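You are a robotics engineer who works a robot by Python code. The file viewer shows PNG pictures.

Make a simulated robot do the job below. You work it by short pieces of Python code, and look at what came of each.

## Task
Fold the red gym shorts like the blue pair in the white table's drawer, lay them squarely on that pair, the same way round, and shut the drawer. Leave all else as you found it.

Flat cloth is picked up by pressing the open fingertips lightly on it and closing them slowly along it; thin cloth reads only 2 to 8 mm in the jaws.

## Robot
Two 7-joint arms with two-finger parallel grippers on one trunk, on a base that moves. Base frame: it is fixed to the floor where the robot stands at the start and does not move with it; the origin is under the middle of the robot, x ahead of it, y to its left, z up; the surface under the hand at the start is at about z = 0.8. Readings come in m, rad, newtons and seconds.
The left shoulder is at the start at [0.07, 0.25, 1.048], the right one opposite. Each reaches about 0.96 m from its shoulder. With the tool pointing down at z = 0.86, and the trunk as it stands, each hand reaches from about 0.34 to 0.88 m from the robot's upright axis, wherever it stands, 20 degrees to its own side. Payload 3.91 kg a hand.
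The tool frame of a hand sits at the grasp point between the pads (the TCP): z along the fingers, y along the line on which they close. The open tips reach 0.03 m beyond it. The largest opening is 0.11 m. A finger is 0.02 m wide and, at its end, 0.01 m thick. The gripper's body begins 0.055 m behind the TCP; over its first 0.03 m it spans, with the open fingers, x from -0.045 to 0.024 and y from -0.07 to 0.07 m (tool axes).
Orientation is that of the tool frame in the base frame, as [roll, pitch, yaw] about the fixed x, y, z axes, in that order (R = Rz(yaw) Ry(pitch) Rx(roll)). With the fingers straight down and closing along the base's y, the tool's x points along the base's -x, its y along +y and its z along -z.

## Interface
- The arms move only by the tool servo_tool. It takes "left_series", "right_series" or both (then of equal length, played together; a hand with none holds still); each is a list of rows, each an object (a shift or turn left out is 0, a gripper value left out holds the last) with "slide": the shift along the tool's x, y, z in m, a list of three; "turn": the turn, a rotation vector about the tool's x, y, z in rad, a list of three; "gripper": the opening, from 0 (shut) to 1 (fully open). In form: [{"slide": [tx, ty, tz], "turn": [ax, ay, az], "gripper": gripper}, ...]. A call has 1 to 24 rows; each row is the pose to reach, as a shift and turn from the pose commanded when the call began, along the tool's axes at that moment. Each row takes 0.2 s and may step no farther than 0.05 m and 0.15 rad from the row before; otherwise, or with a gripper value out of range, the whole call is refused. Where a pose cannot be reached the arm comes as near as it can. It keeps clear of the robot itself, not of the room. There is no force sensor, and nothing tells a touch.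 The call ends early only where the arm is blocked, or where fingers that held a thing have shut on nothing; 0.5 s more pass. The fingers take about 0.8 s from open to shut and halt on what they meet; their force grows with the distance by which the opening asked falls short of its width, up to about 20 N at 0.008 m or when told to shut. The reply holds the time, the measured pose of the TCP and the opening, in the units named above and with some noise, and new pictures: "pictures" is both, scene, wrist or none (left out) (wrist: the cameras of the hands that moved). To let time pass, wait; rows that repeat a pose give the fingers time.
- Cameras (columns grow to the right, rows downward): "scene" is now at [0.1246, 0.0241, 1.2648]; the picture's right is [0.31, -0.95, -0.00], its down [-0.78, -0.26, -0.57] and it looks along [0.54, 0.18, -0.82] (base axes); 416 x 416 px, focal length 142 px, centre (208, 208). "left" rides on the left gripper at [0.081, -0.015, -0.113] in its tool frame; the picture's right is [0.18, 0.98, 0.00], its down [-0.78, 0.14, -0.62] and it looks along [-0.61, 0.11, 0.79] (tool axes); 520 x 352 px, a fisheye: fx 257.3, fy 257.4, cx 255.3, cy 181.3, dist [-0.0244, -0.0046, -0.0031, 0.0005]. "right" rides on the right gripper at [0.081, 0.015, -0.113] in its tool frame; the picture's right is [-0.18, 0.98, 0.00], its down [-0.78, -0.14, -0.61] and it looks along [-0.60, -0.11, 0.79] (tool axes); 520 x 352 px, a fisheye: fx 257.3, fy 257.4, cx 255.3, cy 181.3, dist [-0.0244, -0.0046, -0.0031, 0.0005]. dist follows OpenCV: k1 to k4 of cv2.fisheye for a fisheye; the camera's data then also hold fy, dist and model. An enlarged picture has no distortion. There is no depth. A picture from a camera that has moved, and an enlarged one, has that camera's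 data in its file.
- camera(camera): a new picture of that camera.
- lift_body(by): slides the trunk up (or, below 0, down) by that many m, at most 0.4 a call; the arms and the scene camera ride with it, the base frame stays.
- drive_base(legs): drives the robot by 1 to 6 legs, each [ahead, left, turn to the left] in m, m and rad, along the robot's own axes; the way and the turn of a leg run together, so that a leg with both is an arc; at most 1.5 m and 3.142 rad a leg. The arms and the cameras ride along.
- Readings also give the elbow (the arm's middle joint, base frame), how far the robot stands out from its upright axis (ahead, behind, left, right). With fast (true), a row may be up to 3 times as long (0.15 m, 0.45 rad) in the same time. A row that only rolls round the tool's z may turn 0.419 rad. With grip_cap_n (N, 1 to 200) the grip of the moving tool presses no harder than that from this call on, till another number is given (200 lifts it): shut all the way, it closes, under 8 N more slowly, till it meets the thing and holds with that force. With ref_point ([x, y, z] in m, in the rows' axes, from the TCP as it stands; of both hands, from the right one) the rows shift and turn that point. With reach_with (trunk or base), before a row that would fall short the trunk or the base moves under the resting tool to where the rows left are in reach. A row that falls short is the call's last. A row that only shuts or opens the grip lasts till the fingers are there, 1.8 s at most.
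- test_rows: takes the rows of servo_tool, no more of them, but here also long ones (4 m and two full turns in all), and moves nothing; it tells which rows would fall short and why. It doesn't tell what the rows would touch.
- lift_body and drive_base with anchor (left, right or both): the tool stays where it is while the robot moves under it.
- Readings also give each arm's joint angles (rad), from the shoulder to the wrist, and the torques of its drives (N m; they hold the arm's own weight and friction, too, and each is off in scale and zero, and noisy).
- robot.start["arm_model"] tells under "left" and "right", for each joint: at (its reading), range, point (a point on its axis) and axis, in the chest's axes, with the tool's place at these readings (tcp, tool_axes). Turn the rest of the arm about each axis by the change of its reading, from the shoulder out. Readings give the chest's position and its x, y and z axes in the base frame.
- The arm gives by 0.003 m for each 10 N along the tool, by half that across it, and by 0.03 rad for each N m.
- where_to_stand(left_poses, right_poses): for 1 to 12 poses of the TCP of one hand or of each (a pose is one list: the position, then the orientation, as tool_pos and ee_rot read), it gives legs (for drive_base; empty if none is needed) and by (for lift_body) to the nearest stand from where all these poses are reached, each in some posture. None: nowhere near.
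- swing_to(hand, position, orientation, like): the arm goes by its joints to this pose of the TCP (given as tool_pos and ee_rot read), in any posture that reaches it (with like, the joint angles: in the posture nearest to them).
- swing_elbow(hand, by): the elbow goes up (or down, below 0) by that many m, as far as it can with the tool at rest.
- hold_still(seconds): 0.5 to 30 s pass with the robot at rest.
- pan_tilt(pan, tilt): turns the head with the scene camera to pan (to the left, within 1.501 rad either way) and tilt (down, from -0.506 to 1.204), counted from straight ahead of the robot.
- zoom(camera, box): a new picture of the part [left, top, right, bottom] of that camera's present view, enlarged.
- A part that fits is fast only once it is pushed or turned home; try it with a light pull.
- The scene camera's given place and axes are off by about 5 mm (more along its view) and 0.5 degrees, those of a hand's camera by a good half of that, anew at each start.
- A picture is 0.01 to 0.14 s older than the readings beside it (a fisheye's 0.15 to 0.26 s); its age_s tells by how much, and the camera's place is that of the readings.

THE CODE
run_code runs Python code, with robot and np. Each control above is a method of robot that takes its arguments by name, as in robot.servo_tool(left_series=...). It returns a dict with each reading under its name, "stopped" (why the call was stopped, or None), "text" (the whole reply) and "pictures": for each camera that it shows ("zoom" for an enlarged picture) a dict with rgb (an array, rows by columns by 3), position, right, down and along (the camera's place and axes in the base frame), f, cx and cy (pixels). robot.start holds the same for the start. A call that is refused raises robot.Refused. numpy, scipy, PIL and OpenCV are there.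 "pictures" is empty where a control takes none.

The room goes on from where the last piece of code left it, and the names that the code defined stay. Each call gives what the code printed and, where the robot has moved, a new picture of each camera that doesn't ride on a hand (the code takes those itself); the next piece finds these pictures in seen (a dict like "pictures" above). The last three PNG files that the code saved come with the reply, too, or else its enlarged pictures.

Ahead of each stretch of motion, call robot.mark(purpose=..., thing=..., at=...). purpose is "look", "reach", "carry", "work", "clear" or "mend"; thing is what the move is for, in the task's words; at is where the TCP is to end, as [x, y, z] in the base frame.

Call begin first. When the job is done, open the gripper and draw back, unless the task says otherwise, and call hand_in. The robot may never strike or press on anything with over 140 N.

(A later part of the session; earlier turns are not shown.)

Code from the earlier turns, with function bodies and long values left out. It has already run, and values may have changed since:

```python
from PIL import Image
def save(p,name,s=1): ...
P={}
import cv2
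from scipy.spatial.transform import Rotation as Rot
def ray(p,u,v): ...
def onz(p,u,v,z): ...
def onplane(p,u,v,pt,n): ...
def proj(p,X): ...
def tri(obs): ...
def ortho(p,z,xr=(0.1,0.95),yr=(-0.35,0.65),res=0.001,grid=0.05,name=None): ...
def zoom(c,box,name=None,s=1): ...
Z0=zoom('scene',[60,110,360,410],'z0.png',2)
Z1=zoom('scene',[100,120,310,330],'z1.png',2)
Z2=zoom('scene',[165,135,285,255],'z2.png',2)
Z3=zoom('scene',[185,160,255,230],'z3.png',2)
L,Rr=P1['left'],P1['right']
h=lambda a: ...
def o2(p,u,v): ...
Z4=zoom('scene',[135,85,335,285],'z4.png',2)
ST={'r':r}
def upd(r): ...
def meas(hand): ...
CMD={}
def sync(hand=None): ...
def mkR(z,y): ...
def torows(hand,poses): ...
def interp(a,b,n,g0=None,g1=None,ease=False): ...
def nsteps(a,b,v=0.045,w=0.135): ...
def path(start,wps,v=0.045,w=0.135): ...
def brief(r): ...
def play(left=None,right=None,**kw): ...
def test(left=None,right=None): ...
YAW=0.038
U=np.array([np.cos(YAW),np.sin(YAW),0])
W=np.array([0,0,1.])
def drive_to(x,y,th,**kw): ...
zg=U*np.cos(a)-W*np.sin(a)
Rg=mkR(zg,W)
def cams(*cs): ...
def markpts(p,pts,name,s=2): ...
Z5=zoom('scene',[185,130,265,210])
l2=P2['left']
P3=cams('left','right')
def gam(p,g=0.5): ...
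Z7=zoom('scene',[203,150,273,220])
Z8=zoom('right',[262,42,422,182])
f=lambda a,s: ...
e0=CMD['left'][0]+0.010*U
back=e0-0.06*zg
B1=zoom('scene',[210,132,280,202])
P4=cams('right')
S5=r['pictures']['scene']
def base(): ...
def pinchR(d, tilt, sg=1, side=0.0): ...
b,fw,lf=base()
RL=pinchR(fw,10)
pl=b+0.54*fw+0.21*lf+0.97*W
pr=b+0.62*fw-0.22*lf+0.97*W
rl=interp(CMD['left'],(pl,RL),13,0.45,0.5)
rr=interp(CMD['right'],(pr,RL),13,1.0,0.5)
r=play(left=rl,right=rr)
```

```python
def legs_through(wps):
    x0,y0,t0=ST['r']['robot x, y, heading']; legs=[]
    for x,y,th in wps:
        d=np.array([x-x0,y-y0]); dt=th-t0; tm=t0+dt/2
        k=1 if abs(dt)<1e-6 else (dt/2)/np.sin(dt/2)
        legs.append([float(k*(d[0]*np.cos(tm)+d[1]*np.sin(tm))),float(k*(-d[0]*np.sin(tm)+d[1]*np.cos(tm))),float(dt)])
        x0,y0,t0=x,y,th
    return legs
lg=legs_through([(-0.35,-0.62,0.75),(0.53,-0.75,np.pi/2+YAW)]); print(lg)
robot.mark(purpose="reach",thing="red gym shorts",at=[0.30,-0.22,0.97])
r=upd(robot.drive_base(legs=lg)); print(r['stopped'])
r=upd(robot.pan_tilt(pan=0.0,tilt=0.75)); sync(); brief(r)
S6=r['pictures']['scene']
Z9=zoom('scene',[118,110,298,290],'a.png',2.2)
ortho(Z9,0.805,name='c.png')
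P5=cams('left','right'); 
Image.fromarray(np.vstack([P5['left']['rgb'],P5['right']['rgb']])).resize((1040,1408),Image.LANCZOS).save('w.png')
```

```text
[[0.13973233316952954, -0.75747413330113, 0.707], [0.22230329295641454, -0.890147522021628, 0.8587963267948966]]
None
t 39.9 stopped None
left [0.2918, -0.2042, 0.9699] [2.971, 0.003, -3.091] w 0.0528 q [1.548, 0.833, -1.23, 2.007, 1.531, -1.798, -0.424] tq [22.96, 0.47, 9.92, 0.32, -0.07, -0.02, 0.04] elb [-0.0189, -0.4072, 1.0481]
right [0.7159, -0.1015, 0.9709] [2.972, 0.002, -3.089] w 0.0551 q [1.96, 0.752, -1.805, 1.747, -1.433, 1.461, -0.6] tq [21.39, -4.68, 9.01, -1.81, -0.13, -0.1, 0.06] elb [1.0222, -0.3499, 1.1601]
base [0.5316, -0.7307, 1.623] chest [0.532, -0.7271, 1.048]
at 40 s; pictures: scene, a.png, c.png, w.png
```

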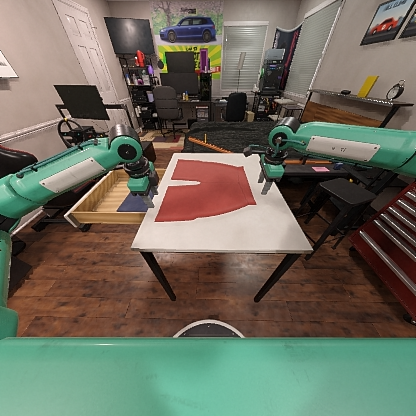

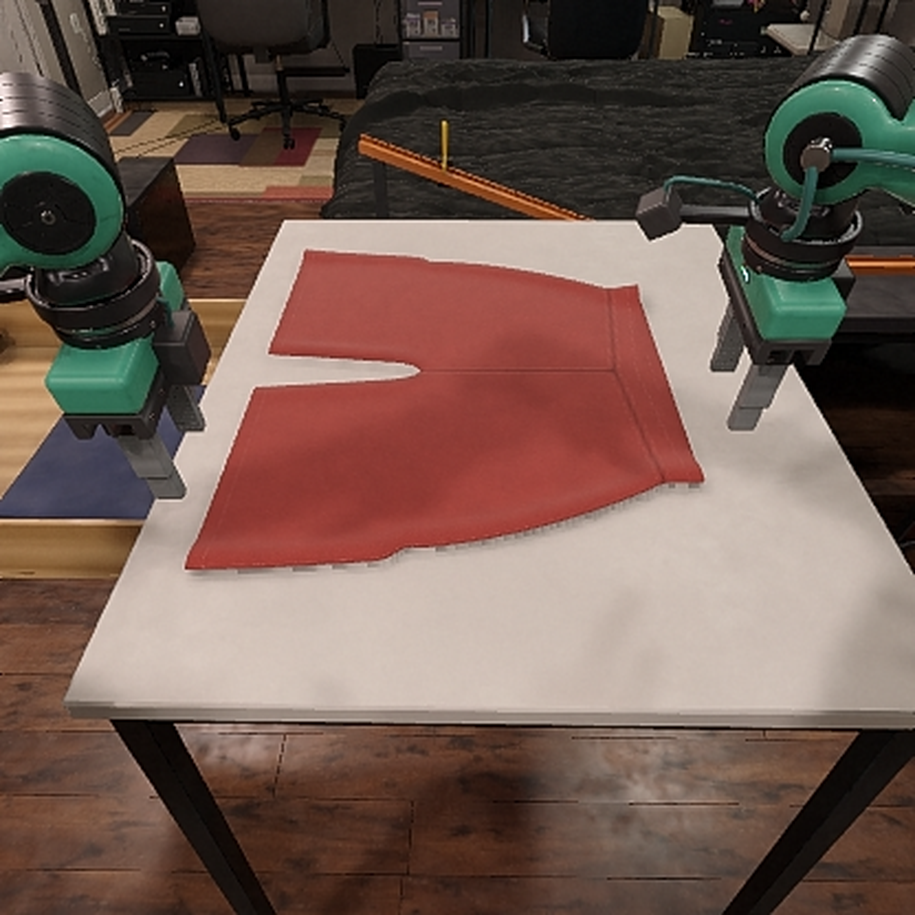

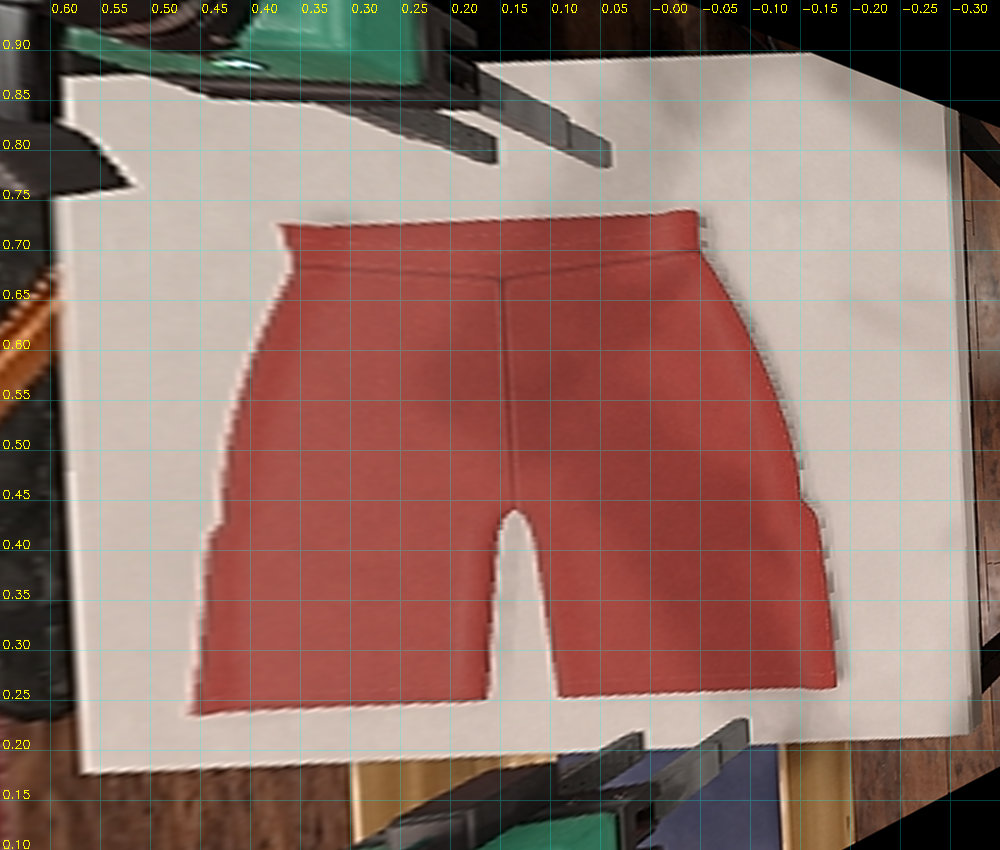

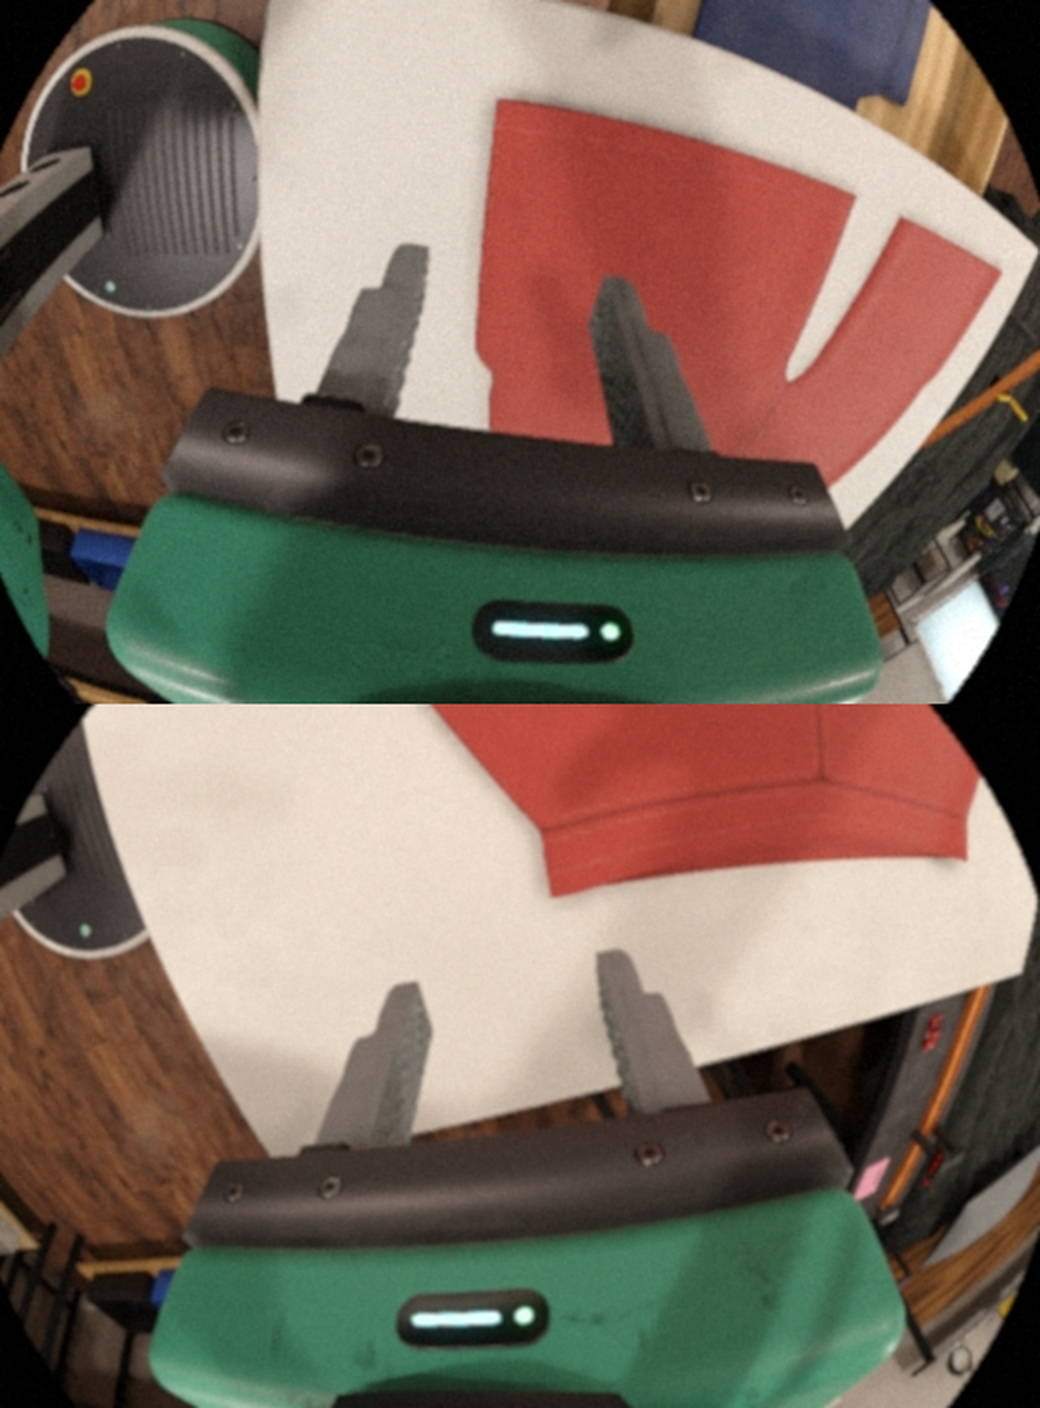

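```python
l5,r5=P5['left'],P5['right']
z9=lambda u,v:(Z9,f(u,2.2),f(v,2.2))
OBS={
'hemR':[z9(186,569),o2(l5,498,100),o2(Rr,441,1005-704),o2(L,31,366),o2(Z1,770,629)],
'hemRi':[z9(255,388),o2(l5,855,197),o2(Z3,555,119),o2(Rr,779,946-704),o2(Z1,405,526)],
'hemLi':[z9(268,353),o2(l5,902,217),o2(Z3,392,86),o2(Rr,846,939-704),o2(Z1,328,503)],
'hemL':[z9(305,250),o2(l5,1001,271),o2(Rr,1020,926-704),o2(Z1,40,421)],
'crotch':[z9(421,371),o2(l5,788,382),o2(Z2,463,81),o2(Z1,424,338),o2(P['left'],227,139)],
'wseamC':[z9(614,370),o2(r5,823,778-704),o2(Z1,477,189),o2(P['right'],834,232)],
'waistR':[z9(704,481),o2(r5,553,896-704),o2(Z1,648,184),o2(P['right'],619,330)],
'wseamR':[z9(664,483),o2(r5,543,832-704),o2(Z1,646,207),o2(P['right'],614,290)],
'waistL':[z9(638,286),o2(r5,966,858-704),o2(Z1,349,128),o2(P['right'],968,275)],
'tabNR':[z9(65,701),o2(Z4,793,470),o2(Rr,278,971-704)],
'tabNL':[z9(283,220),o2(l5,1036,250),o2(P4['right'],983,401),o2(P3['right'],1030,988-704)],
'tabFL':[o2(Z4,217,86),o2(r5,1021,973-704)],
}
for k,o in OBS.items():
    X,res=tri(o); print(k,X.round(4),res)
ZL5=zoom('left',[190,20,330,160],'a.png',1.5); ZR5=zoom('right',[230,20,370,160],'b.png',1.5)
Z10=zoom('scene',[225,170,295,240],'c.png',2)
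```

```text
hemR [ 0.2619 -0.1902  0.8055] [0.0048 0.0092 0.0026 0.0029 0.005 ]
hemRi [0.249  0.0876 0.8059] [0.0055 0.0091 0.0021 0.0031 0.0035]
hemLi [0.2458 0.1552 0.809 ] [0.0078 0.0106 0.0026 0.0027 0.0044]
hemL [0.234  0.4326 0.8118] [0.0082 0.0122 0.0018 0.0048]
crotch [0.4357 0.132  0.804 ] [0.0069 0.0084 0.0044 0.0013 0.002 ]
wseamC [0.6649 0.1402 0.8111] [0.0044 0.0029 0.0015 0.0019]
waistR [ 0.7325 -0.0548  0.8141] [0.0032 0.003  0.0023 0.0021]
wseamR [ 0.6946 -0.0566  0.8116] [0.0029 0.0029 0.003  0.0024]
waistL [0.7133 0.3274 0.8246] [0.0055 0.0039 0.0018 0.0026]
tabNR [ 0.21   -0.3193  0.7995] [0.0056 0.0049 0.0026]
tabNL [0.1677 0.5697 0.7999] [0.0075 0.0104 0.0017 0.0031]
tabFL [0.8571 0.5773 0.8123] [0.0025 0.0025]
at 40 s; pictures: a.png, b.png, c.png
```

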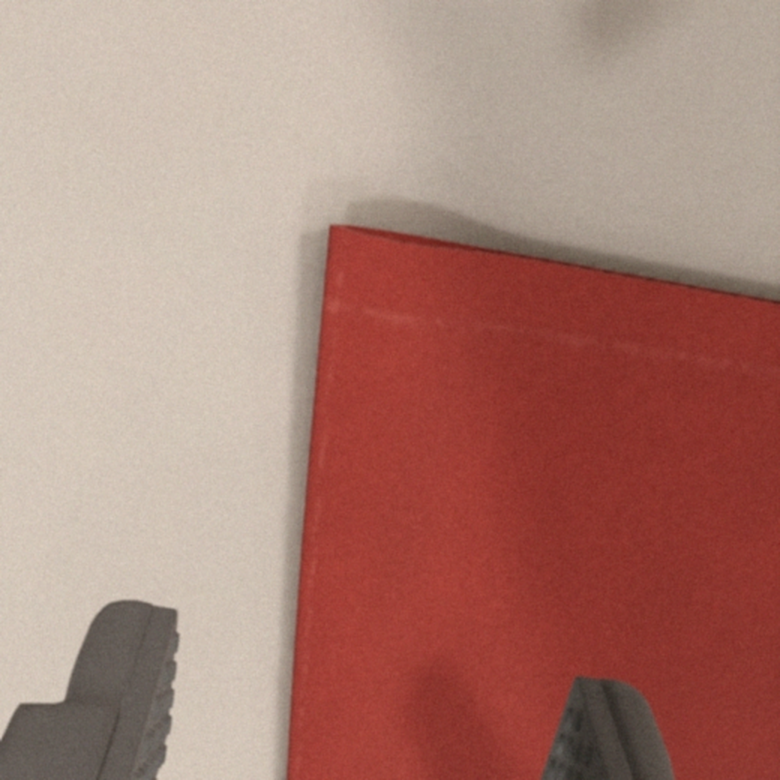

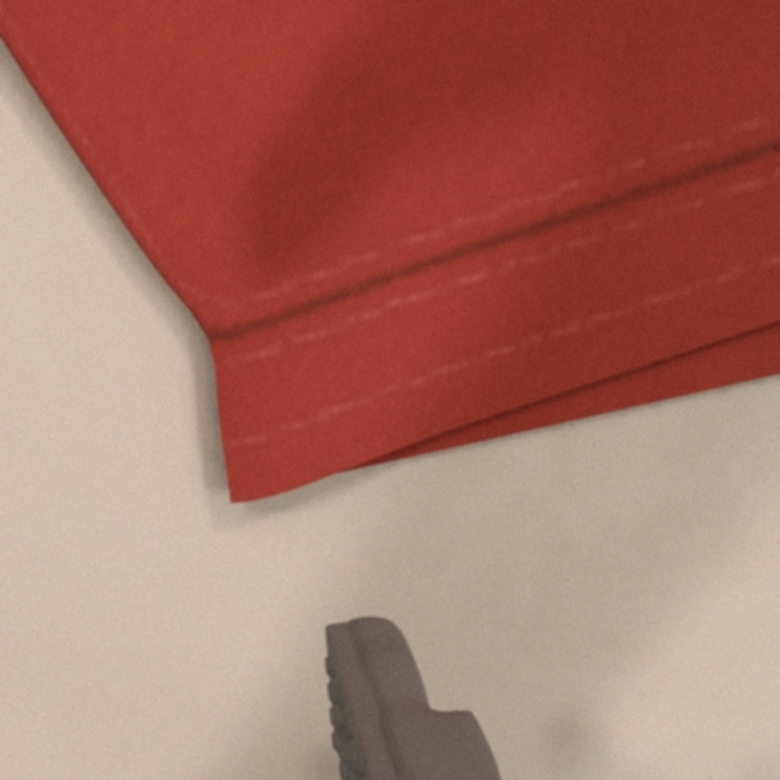

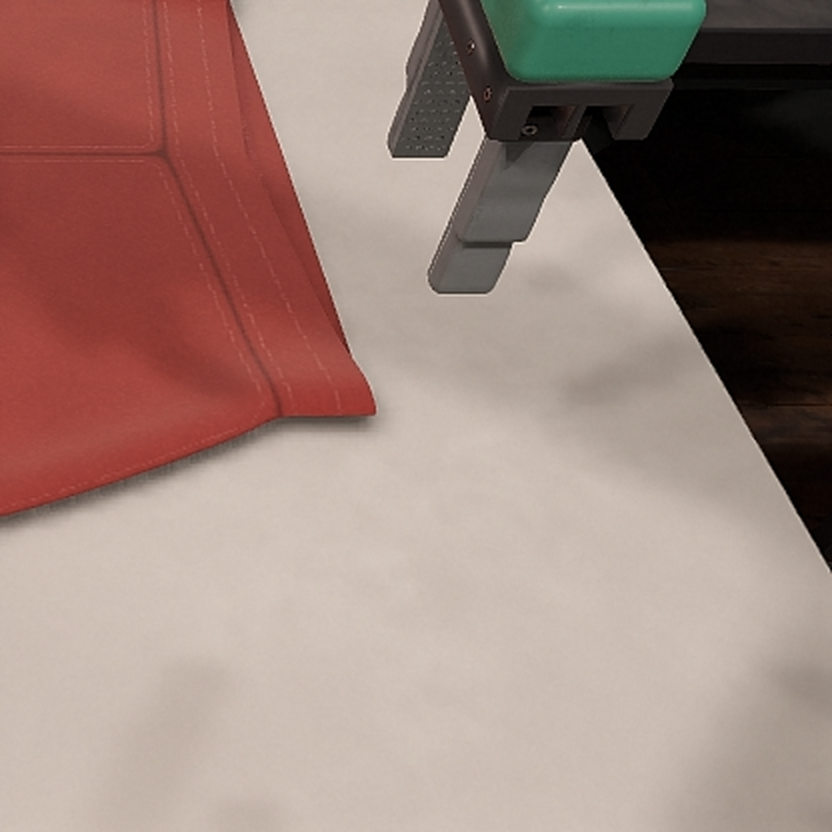

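```python
from scipy.optimize import least_squares
OBS.update({
'hRc':[o2(Z3,597,432),o2(L,191,265),o2(Rr,693,818-704),o2(l2,489,359),o2(Z5,668,506)],
'hLc':[o2(Z3,226,351),o2(L,347,273),o2(Rr,846,811-704),o2(l2,562,16),o2(Z5,366,437)],
'fbR':[o2(Z2,723,479),o2(L,100,267),o2(Rr,502,873-704)],
'fbL':[o2(Z2,78,340),o2(L,543,304),o2(Rr,937,837-704)],
'b1':[(Z7,f(70,2.5),f(597,2.5)),o2(Z8,888,268)],
'b2':[(Z7,f(231,2.5),f(253,2.5)),o2(Z8,749,781)],
'legNR':[o2(Z2,668,808),o2(L,238,133),o2(Rr,442,814-704),(S6,172.5,299)],
'legNL':[o2(Z2,72,645),o2(L,594,160),o2(Rr,788,772-704)],
})
OBS['hemR'].append((ZL5,f(331,1.5),f(226,1.5)))
OBS['waistR']+= [(ZR5,f(231,1.5),f(501,1.5)),o2(Z10,376,414)]
OBS['wseamR']+= [(ZR5,f(211,1.5),f(337,1.5)),o2(Z10,280,416)]
OBS['wseamC']+= [o2(Z10,164,154)]
camof={}
for p in [Z0,Z1,Z2,Z3,Z4,Z5,Z7,Z9,Z10,S6]: camof[id(p)]='scene'
for p in [P['left'],L,l2,l5,ZL5]: camof[id(p)]='left'
for p in [P['right'],Rr,r5,ZR5,Z8,P3['right'],P4['right']]: camof[id(p)]='right'
for a_,b_ in [(ZL5,l5),(ZR5,r5),(Z8,P3['right'])]: print(np.round(a_['along']-b_['along'],3))
```

```text
[0. 0. 0.]
[0. 0. 0.]
[0. 0. 0.]
at 40 s; pictures: none, as the robot has not moved
```

```python
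def corr(p,c6,off=np.zeros(3)):
    M=np.stack([p['right'],p['down'],p['along']],1)
    q=dict(p); M2=M@Rot.from_rotvec(c6[3:]).as_matrix()
    q['position']=p['position']+M@c6[:3]+off; q['right'],q['down'],q['along']=M2.T
    return q
keys=list(OBS); cn=['scene','left','right']
groups=[]
def gid(p):
    for i,g_ in enumerate(groups):
        if np.linalg.norm(g_-p['position'])<0.01: return i
    groups.append(p['position']); return len(groups)-1
for k in keys:
    for p,u,v in OBS[k]: gid(p)
X0=np.array([tri(OBS[k])[0] for k in keys]); ng=len(groups)
def resid(x):
    C=x[:18].reshape(3,6); G=x[18:18+3*ng].reshape(-1,3); X=x[18+3*ng:].reshape(-1,3); out=[]
    for i,k in enumerate(keys):
        for p,u,v in OBS[k]:
            q=corr(p,C[cn.index(camof[id(p)])],G[gid(p)]); uu,vv=proj(q,X[i])
            sg=max(0.7,p['f']*0.002)
            out+=[(uu-u)/sg,(vv-v)/sg]
    out+=list(C[0]/np.array([.004,.004,.007,.007,.007,.007]))+list(C[1]/np.array([.003,.003,.004,.005,.005,.005]))+list(C[2]/np.array([.003,.003,.004,.005,.005,.005]))
    out+=list(G.ravel()/0.002)
    zi=[X[keys.index(k)][2] for k in ['tabNR','tabNL','tabFL']]
    out+=[(zi[0]-zi[1])/0.001,(zi[0]-zi[2])/0.001,X[keys.index('legNR')][2]/0.004,X[keys.index('legNL')][2]/0.004]
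    return np.array(out,float)
sol=least_squares(resid,np.concatenate([np.zeros(18+3*ng),X0.ravel()]),loss='soft_l1',x_scale=0.003)
C=sol.x[:18].reshape(3,6); print(C.round(4)); G=sol.x[18:18+3*ng].reshape(-1,3)
for g_,o_ in zip(groups,G): print(g_,o_.round(4))
XB=dict(zip(keys,sol.x[18+3*ng:].reshape(-1,3)))
for k in keys: print(k,XB[k].round(4))
print(np.sqrt(np.mean(sol.fun**2)))
CAL=dict(zip(cn,C))
```

```text
[[-0.0025 -0.0023 -0.0027 -0.0052 -0.0041  0.0011]
 [-0.0009  0.0039  0.0027 -0.0016 -0.0021  0.0058]
 [ 0.0004  0.0009 -0.0004  0.0033 -0.0059 -0.0024]]
[ 0.5247 -0.5909  1.2819] [ 0.0003 -0.0009  0.0005]
[ 0.2126 -0.2427  1.0779] [ 0.0027  0.0021 -0.0006]
[ 0.0653 -0.0979  1.1548] [-0.001   0.0006  0.0001]
[-0.0719  0.3019  1.0995] [-0.0009 -0.0014  0.001 ]
[0.1246 0.0241 1.2648] [-0.0005 -0.0002 -0.0012]
[-0.2962  0.0241  1.2647] [0.0011 0.0006 0.0004]
[0.3497 0.3008 1.0992] [-0.0013  0.0005 -0.0006]
[ 0.6351 -0.1114  1.0849] [ 0.0026  0.0005 -0.0008]
[ 0.4853 -0.0992  1.1551] [-0.0009 -0.0001 -0.0003]
[-0.2738 -0.0696  1.1552] [0.0009 0.0002 0.002 ]
[-0.0704 -0.0627  1.1548] [-0.0005 -0.0008 -0.0001]
[-0.0331  0.1925  0.7994] [-0.0011 -0.0021 -0.0005]
[-0.4351  0.0458  1.2626] [0.0002 0.0007 0.0004]
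hemR [ 0.2605 -0.1907  0.8077]
hemRi [0.2491 0.0901 0.8044]
hemLi [0.2458 0.1578 0.8074]
hemL [0.2337 0.4346 0.811 ]
crotch [0.4364 0.134  0.8033]
wseamC [0.6651 0.1436 0.8052]
waistR [ 0.7337 -0.0544  0.8091]
wseamR [ 0.6948 -0.0558  0.8072]
waistL [0.7137 0.3327 0.8186]
tabNR [ 0.2066 -0.319   0.8008]
tabNL [0.1687 0.5639 0.8006]
tabFL [0.8667 0.5904 0.8013]
hRc [0.1575 0.0414 0.7296]
hLc [0.1482 0.2002 0.7327]
fbR [ 0.1977 -0.1308  0.6882]
fbL [0.1759 0.3756 0.6888]
b1 [0.0326 0.23   0.6986]
b2 [0.2278 0.2339 0.6991]
legNR [ 0.2253 -0.2924  0.0003]
legNL [ 1.942e-01  5.348e-01 -1.000e-04]
0.5732073989065116
at 40 s; pictures: none, as the robot has not moved
```

```python
YAW=0.041
U=np.array([np.cos(YAW),np.sin(YAW),0]); V=np.array([-np.sin(YAW),np.cos(YAW),0])
ZT=0.801
def cam(c):
    return corr(robot.camera(camera=c)['pictures'][c],CAL[c])
def zm(c,box): return corr(robot.zoom(camera=c,box=box)['pictures']['zoom'],CAL[c])
def tips(hand,w=None):
    p,R=meas(hand); w=ST['r'][hand+'_width'] if w is None else w
    return [p+R.apply([sx*0.01,sy*w/2,0.03]) for sy in (-1,1) for sx in (-1,1)]
def wpic(name='w.png',pts={},s=2):
    ims=[]; out={}
    for c in ['left','right']:
        p=cam(c); out[c]=p
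        im=cv2.resize(p['rgb'],None,fx=s,fy=s,interpolation=cv2.INTER_CUBIC)
        for X in pts.get(c,[]):
            u,v=proj(p,X); cv2.drawMarker(im,(int((u+0.5)*s),int((v+0.5)*s)),(0,255,255),cv2.MARKER_CROSS,9,1)
        ims.append(im[:int(250*s)])
    Image.fromarray(np.vstack(ims)).save(name); return out
R1=pinchR(V,4)
tl=np.array([0.294,-0.1715,ZT]); tr=np.array([0.712,-0.039,ZT])
def tcp(tip,R): return np.array(tip)-0.03*R.as_matrix()[:,2]
robot.mark(purpose="reach",thing="red gym shorts",at=list(map(float,tcp(tl,R1))))
r=play(left=interp(CMD['left'],(tcp(tl+0.028*W,R1),R1),5,0.5,0.52,ease=True),right=interp(CMD['right'],(tcp(tr+0.028*W,R1),R1),5,0.5,0.52,ease=True)); brief(r)
P6=wpic(pts={'left':tips('left')+[XB['hemR'],tl],'right':tips('right')+[XB['waistR'],XB['wseamR'],tr]})
Z=zm('scene',[135,140,285,290]); markpts(Z,tips('left')+tips('right'),'a.png',2.2)
```

```text
t 41.4 stopped None
left [0.2937, -0.1731, 0.8591] [3.07, 0.002, -3.099] w 0.056 q [1.381, 0.791, -1.319, 1.89, 1.414, -1.682, -0.517] tq [23.3, 2.08, 10.53, 1.63, -0.04, 0.06, -0.01] elb [-0.007, -0.4, 0.998]
right [0.7118, -0.0407, 0.8587] [3.068, 0.002, -3.096] w 0.058 q [1.765, 0.634, -1.861, 1.494, -1.461, 1.361, -0.726] tq [23.75, -1.47, 8.71, -1.09, -0.19, -0.09, 0.04] elb [0.9809, -0.3082, 1.1069]
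base [0.5315, -0.7307, 1.623] chest [0.5321, -0.7266, 1.0485]
at 41 s; pictures: scene, w.png, a.png
```

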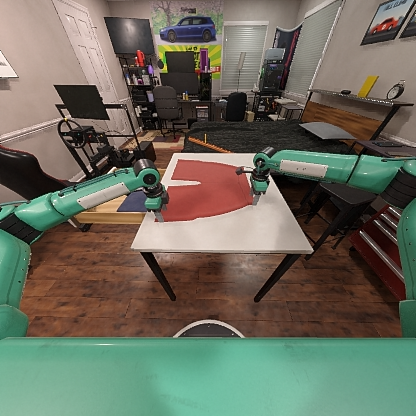

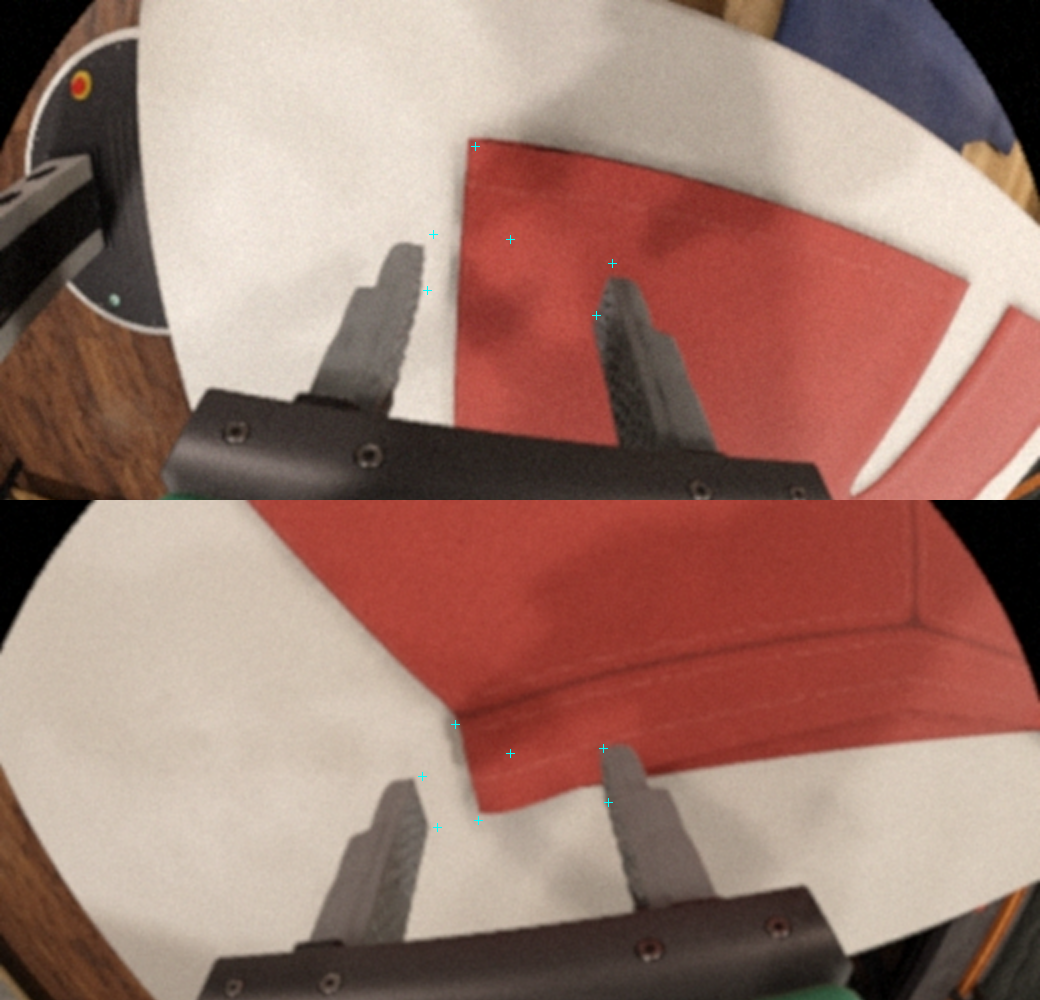

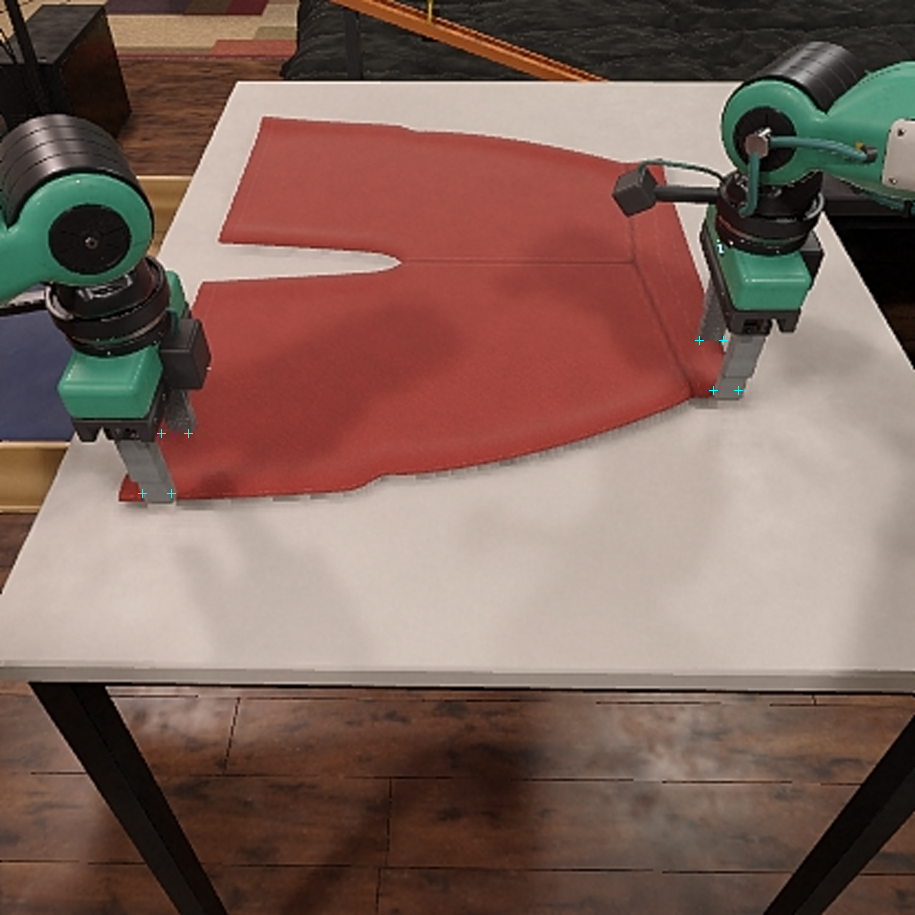

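```python
AM=robot.start['arm_model']
def fk(hand,q,r=None):
    r=r or ST['r']; m=AM[hand]
    Rm=np.eye(3); t=np.zeros(3); pts=[];axs=[]
    for i in range(7):
        a=np.array(m['axis'][i]); p=np.array(m['point'][i])
        pts.append(Rm@p+t); axs.append(Rm@a)
        Ri=Rot.from_rotvec(a/np.linalg.norm(a)*(q[i]-m['at'][i])).as_matrix()
        t=Rm@(p-Ri@p)+t; Rm=Rm@Ri
    Cx=np.array(r['chest axes']).T; c=np.array(r['chest position'])
    tp=Cx@(Rm@np.array(m['tcp'])+t)+c; TR=Cx@Rm@np.array(m['tool_axes']).T
    return tp,TR,[Cx@p+c for p in pts],[Cx@a for a in axs]
def force(hand,r0,r1):
    tp,TR,pts,axs=fk(hand,r1[hand+'_joint angles'],r1); tip=tp+0.03*TR[:,2]
    J=np.array([np.cross(a,tip-p) for a,p in zip(axs,pts)])
    dt=np.array(r1[hand+'_joint torques'])-np.array(r0[hand+'_joint torques'])
    w=1/np.array([.7,.7,.35,.35,.12,.12,.1])
    return -np.linalg.lstsq(J*w[:,None],dt*w,rcond=None)[0]
tl=np.array([0.294,-0.174,ZT]); tr=np.array([0.707,-0.039,ZT])
def down(dz,n=1):
    return play(left=interp(CMD['left'],(tcp(tl+dz*W,R1),R1),n),right=interp(CMD['right'],(tcp(tr+dz*W,R1),R1),n))
r0=down(0.009,2)
def rep(r0,r):
    for hd in ['left','right']:
        print(hd,'err',(meas(hd)[0]-CMD[hd][0]).round(4),'F',force(hd,r0,r).round(1),'w',r[hd+'_width'])
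rep(r0,r0)
r=down(0.002); rep(r0,r)
```

```text
left err [-0.0008 -0.     -0.0005] F [-0. -0. -0.] w 0.056
right err [-0.0005 -0.      0.0003] F [-0. -0. -0.] w 0.058
left err [-0.0011 -0.0004  0.0011] F [-1.7 -1.4  2.1] w 0.056
right err [-0.0005 -0.0002  0.0028] F [ 0.2 -0.5  3.7] w 0.0583
at 43 s; pictures: scene
```

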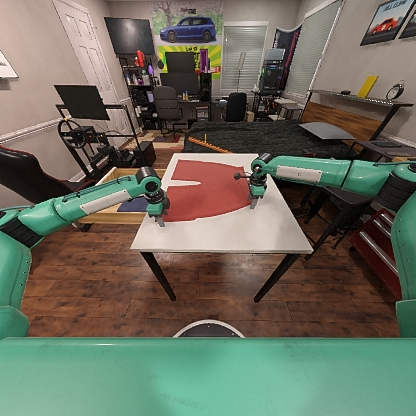

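```python
gs=list(np.linspace(0.47,0.0,10))
r=play(left=[(tcp(tl+(0.0008-0.0012*i/9)*W,R1),R1,g_) for i,g_ in enumerate(gs)]+[(tcp(tl-0.0004*W,R1),R1,0)],
       right=[(tcp(tr+(0.0022-0.0006*i/9)*W,R1),R1,g_) for i,g_ in enumerate(gs)]+[(tcp(tr+0.0016*W,R1),R1,0)])
rep(r0,r)
P7=wpic()
def zz(c,X,half,s=2,g=None):
    p=robot.camera(camera=c)['pictures'][c]; u,v=proj(corr(p,CAL[c]),X); Hh,Ww=p['rgb'].shape[:2]
    u=float(np.clip(u,half,Ww-half)); v=float(np.clip(v,half,Hh-half))
    z=zm(c,[int(u-half),int(v-half),int(u-half)+2*half,int(v-half)+2*half]); return z
a_=zz('scene',tl,30); b_=zz('scene',tr,30)
Image.fromarray(np.hstack([a_['rgb'],b_['rgb']])).resize((1248,624),Image.LANCZOS).save('a.png')
```

```text
left err [-0.0003 -0.0004  0.0036] F [ 0.5 -0.7  6.5] w 0.0081
right err [-0.0007  0.0005  0.0033] F [-1.8  0.3  5.1] w 0.009
at 51 s; pictures: scene, w.png, a.png
```

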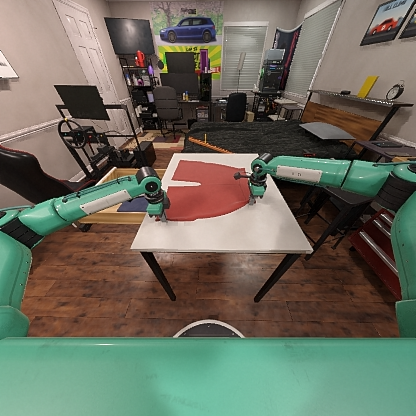

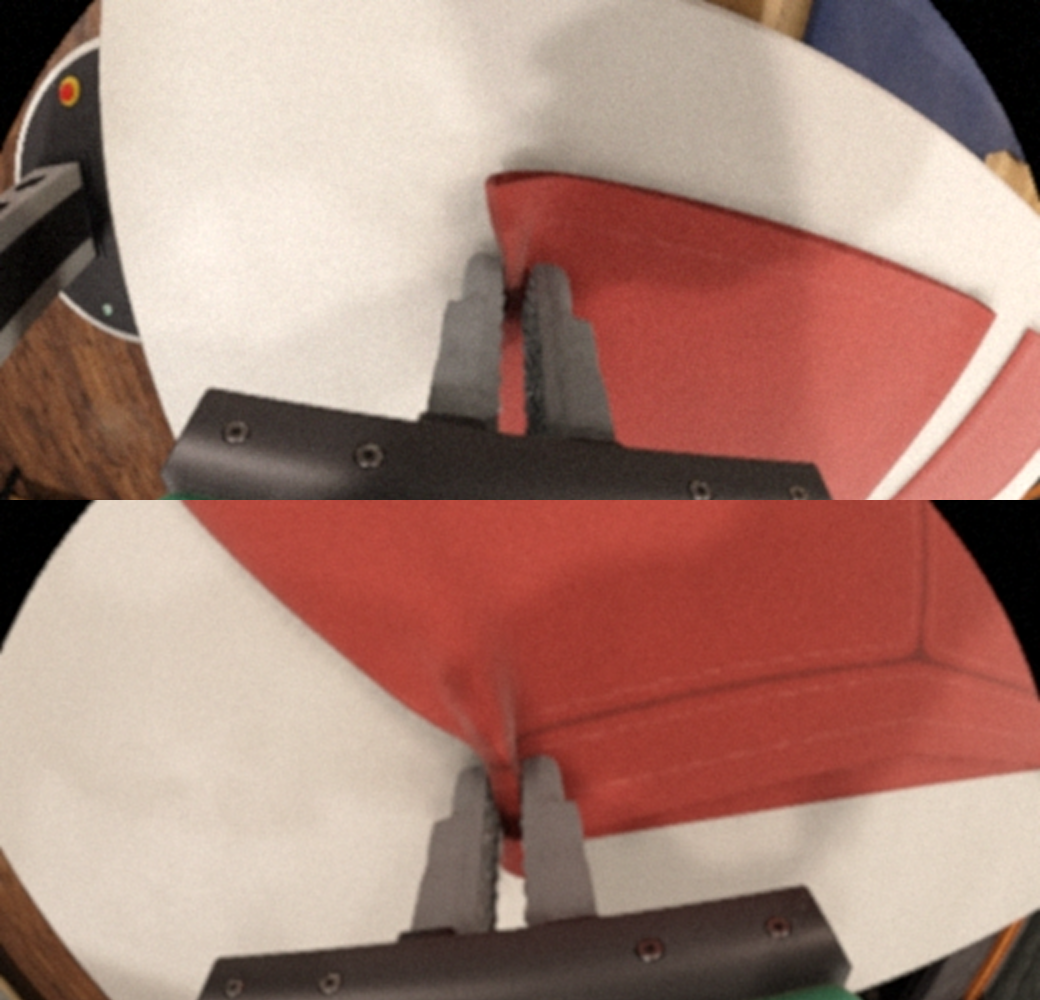

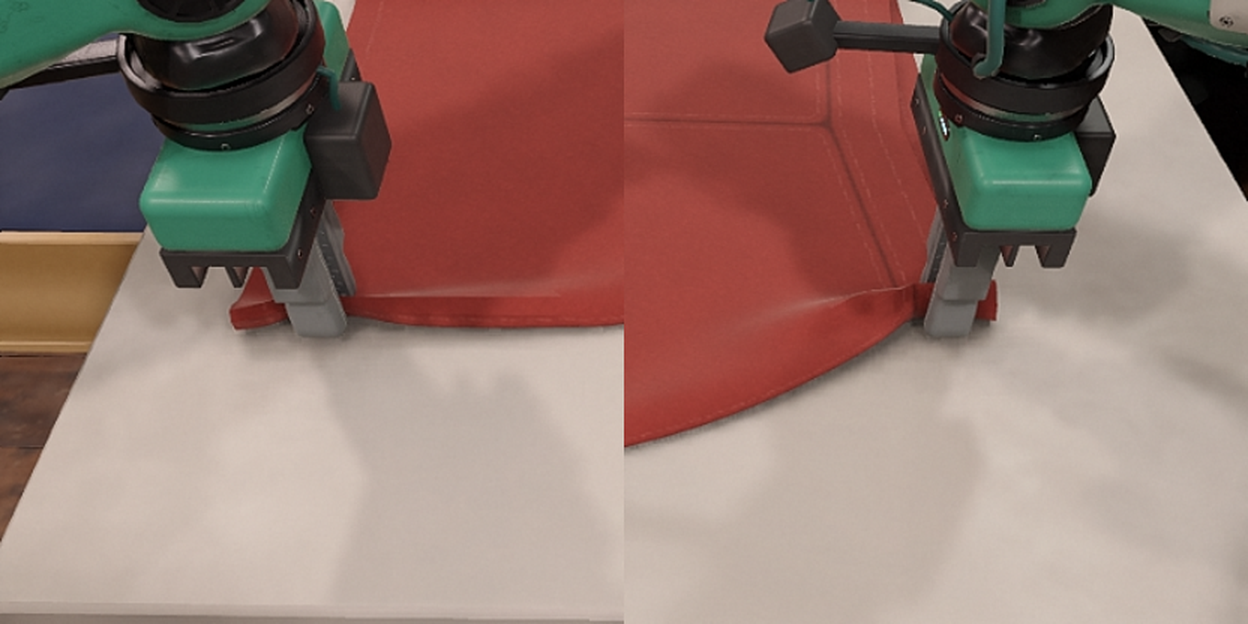

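```python
def both(seq):
    return dict(left=[(tcp(a,Ra),Ra,g) for a,Ra,b,Rb,g in seq],right=[(tcp(b,Rb),Rb,g) for a,Ra,b,Rb,g in seq])
seq=[]; N=14
for i in range(1,N+1):
    t=i/N; s=0.25*(3*t*t-2*t**3); k=min(1,i/4)
    Rt=pinchR(V,4+16*t)
    seq.append((tl-s*V+0.045*k*W,Rt,tr-s*V+0.028*k*W,Rt,None))
print(test(**both(seq)))
robot.mark(purpose="work",thing="red gym shorts",at=list(map(float,tcp(seq[-1][0],seq[-1][1]))))
r=play(**both(seq)); brief(r)
Z11=zm('scene',[108,135,308,335]); save(Z11,'a.png',2.2)
ortho(Z11,0.805,xr=(0.15,0.85),yr=(-0.5,0.35),name='c.png')
P8=wpic()
```

```text
left hand would fall short: row 9, 10, 11, 12, 13, 14 (row 9: joint 4 at its end (1 is at the shoulder); short by 0.007 m and 0.0 rad; the last pose is in reach with the trunk moved by -0.25 m; with reach_with the robot looks for a place from which the rows are in reach)
t 53.7 stopped None
left [0.3017, -0.3509, 0.8748] [2.895, 0.0, -3.101] w 0.0026 q [1.374, 0.995, -1.306, 2.519, 1.337, -1.693, -0.106] tq [16.81, 1.79, 7.73, 1.29, -0.07, -0.24, -0.03] elb [-0.0581, -0.462, 1.007]
right [0.7147, -0.223, 0.8582] [2.894, -0.005, -3.1] w 0.0084 q [1.866, 0.899, -1.925, 2.218, -1.744, 1.299, -0.22] tq [17.06, -3.4, 7.89, -0.82, -0.18, 0.21, 0.08] elb [1.065, -0.3781, 1.1179]
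base [0.5315, -0.7307, 1.623] chest [0.5321, -0.7277, 1.0476]
at 54 s; pictures: scene, a.png, c.png, w.png
```

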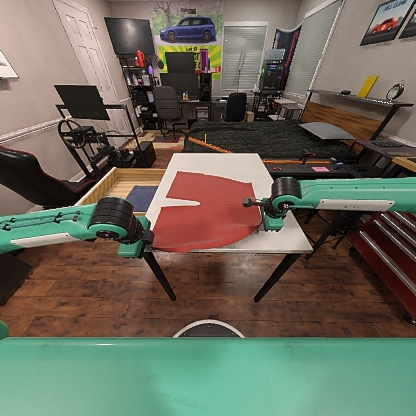

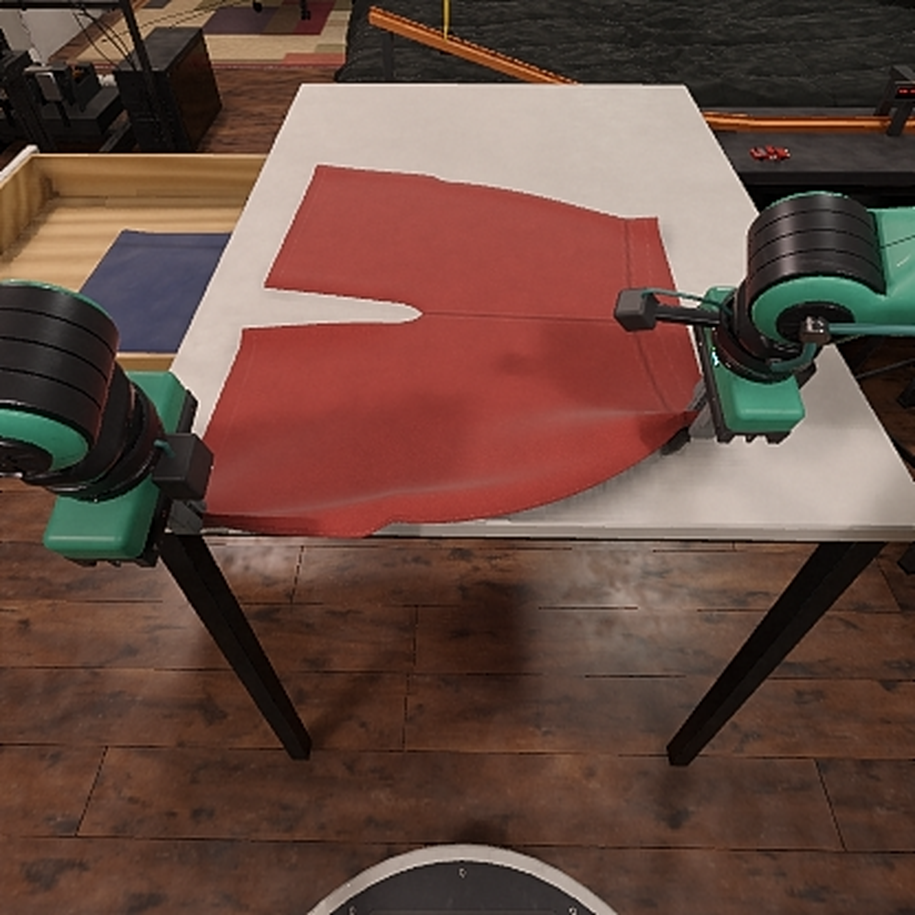

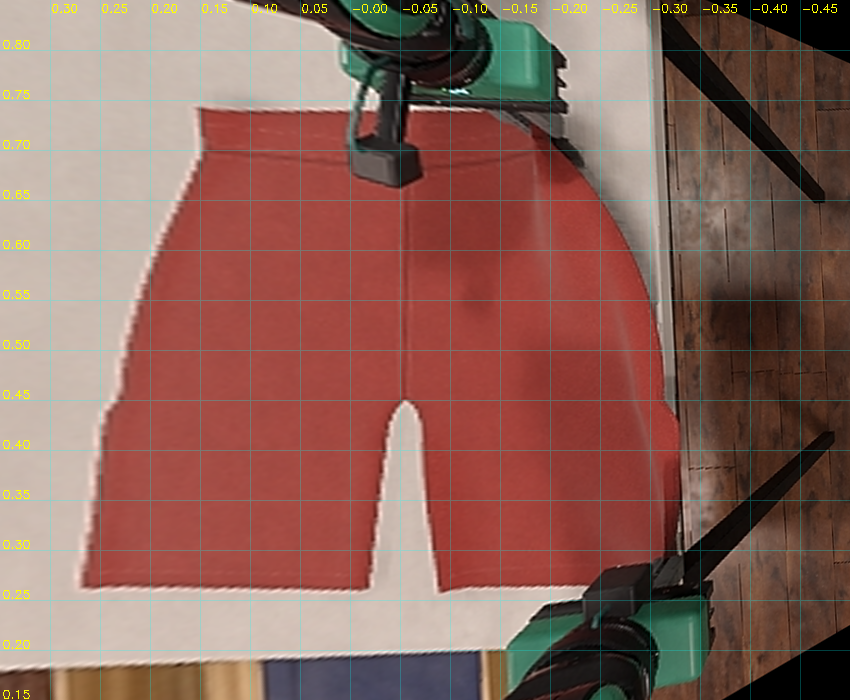

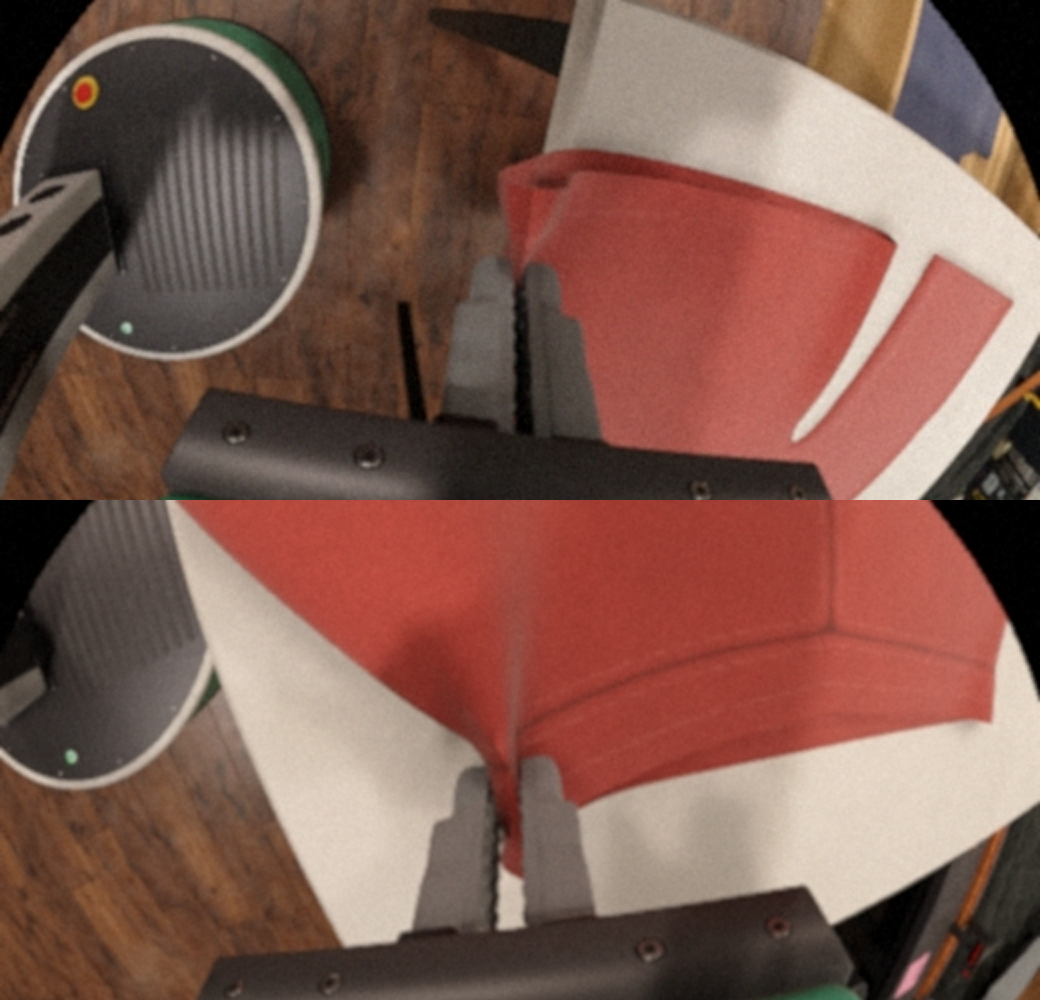

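```python
print(r['text'][:600])
sync()
a_=zm('left',[210,60,330,180]); b_=zm('right',[200,90,320,210])
Image.fromarray(np.hstack([a_['rgb'],b_['rgb']])).resize((1400,700),Image.LANCZOS).save('a.png')
l8,r8=P8['left'],P8['right']
z11=lambda u,v:(Z11,f(u,2.2),f(v,2.2))
K={}
for k,o in {'hemL':[z11(317,166),o2(l8,1013,302)],'hemLi':[z11(264,287),o2(l8,935,256)],'hemRi':[z11(244,329),o2(l8,896,243)],'crotch':[z11(423,314),o2(l8,793,441)],'waistL':[z11(658,218),o2(r8,992,722-500)],'wseamL':[z11(624,219),o2(r8,994,664-500)]}.items():
    X,res=tri(o); K[k]=X; print(k,X.round(4),res,'on z',onz(*o[0],0.807 if 'w' not in k[0] else 0.812).round(4))
print('wseamC',onz(r8,h(832),h(628-500),0.805))
print('tips',[ (meas(hd)[0]+meas(hd)[1].apply([0,0,0.03])).round(4) for hd in ['left','right']])
```

```text
t: 53.7
left_tool_pos: [0.3017, -0.3509, 0.8748]
left_ee_rot: [2.895, 0.0, -3.101]
left_width: 0.0026
left_joint angles: [1.374, 0.995, -1.306, 2.519, 1.337, -1.693, -0.106]
left_joint torques: [16.81, 1.79, 7.73, 1.29, -0.07, -0.24, -0.03]
left_elbow: [-0.0581, -0.462, 1.007]
left hand out of reach, approached as far as the arm can: row 9 (row 9: joint 4 at its end (1 is at the shoulder); short by 0.007 m and 0.0 rad)
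right_tool_pos: [0.7147, -0.223, 0.8582]
right_ee_rot: [2.894, -0.005, -3.1]
right_width: 0.0084
right_joint angles: [1.866, 0.899, -1.925, 2.218, -1.744, 1.299, -0.22]
right_jo
hemL [0.2662 0.2543 0.8114] [0.0011 0.0011] on z [0.2649 0.2606 0.807 ]
hemLi [ 0.2627 -0.02    0.8072] [0.0006 0.0006] on z [ 0.2632 -0.0206  0.807 ]
hemRi [ 0.2644 -0.0989  0.814 ] [0.0005 0.0005] on z [ 0.261  -0.0922  0.807 ]
crotch [ 0.4517 -0.0537  0.8018] [0.0011 0.0011] on z [ 0.4519 -0.058   0.807 ]
waistL [0.7354 0.1244 0.8217] [0.0007 0.0007] on z [0.7405 0.1393 0.812 ]
wseamL [0.6967 0.1399 0.8085] [0.0007 0.0007] on z [0.6961 0.1348 0.812 ]
wseamC [ 0.67815562 -0.05630686  0.805     ]
tips [array([ 0.3014, -0.3436,  0.8457]), array([ 0.7142, -0.2157,  0.8291])]
at 54 s; pictures: a.png
```

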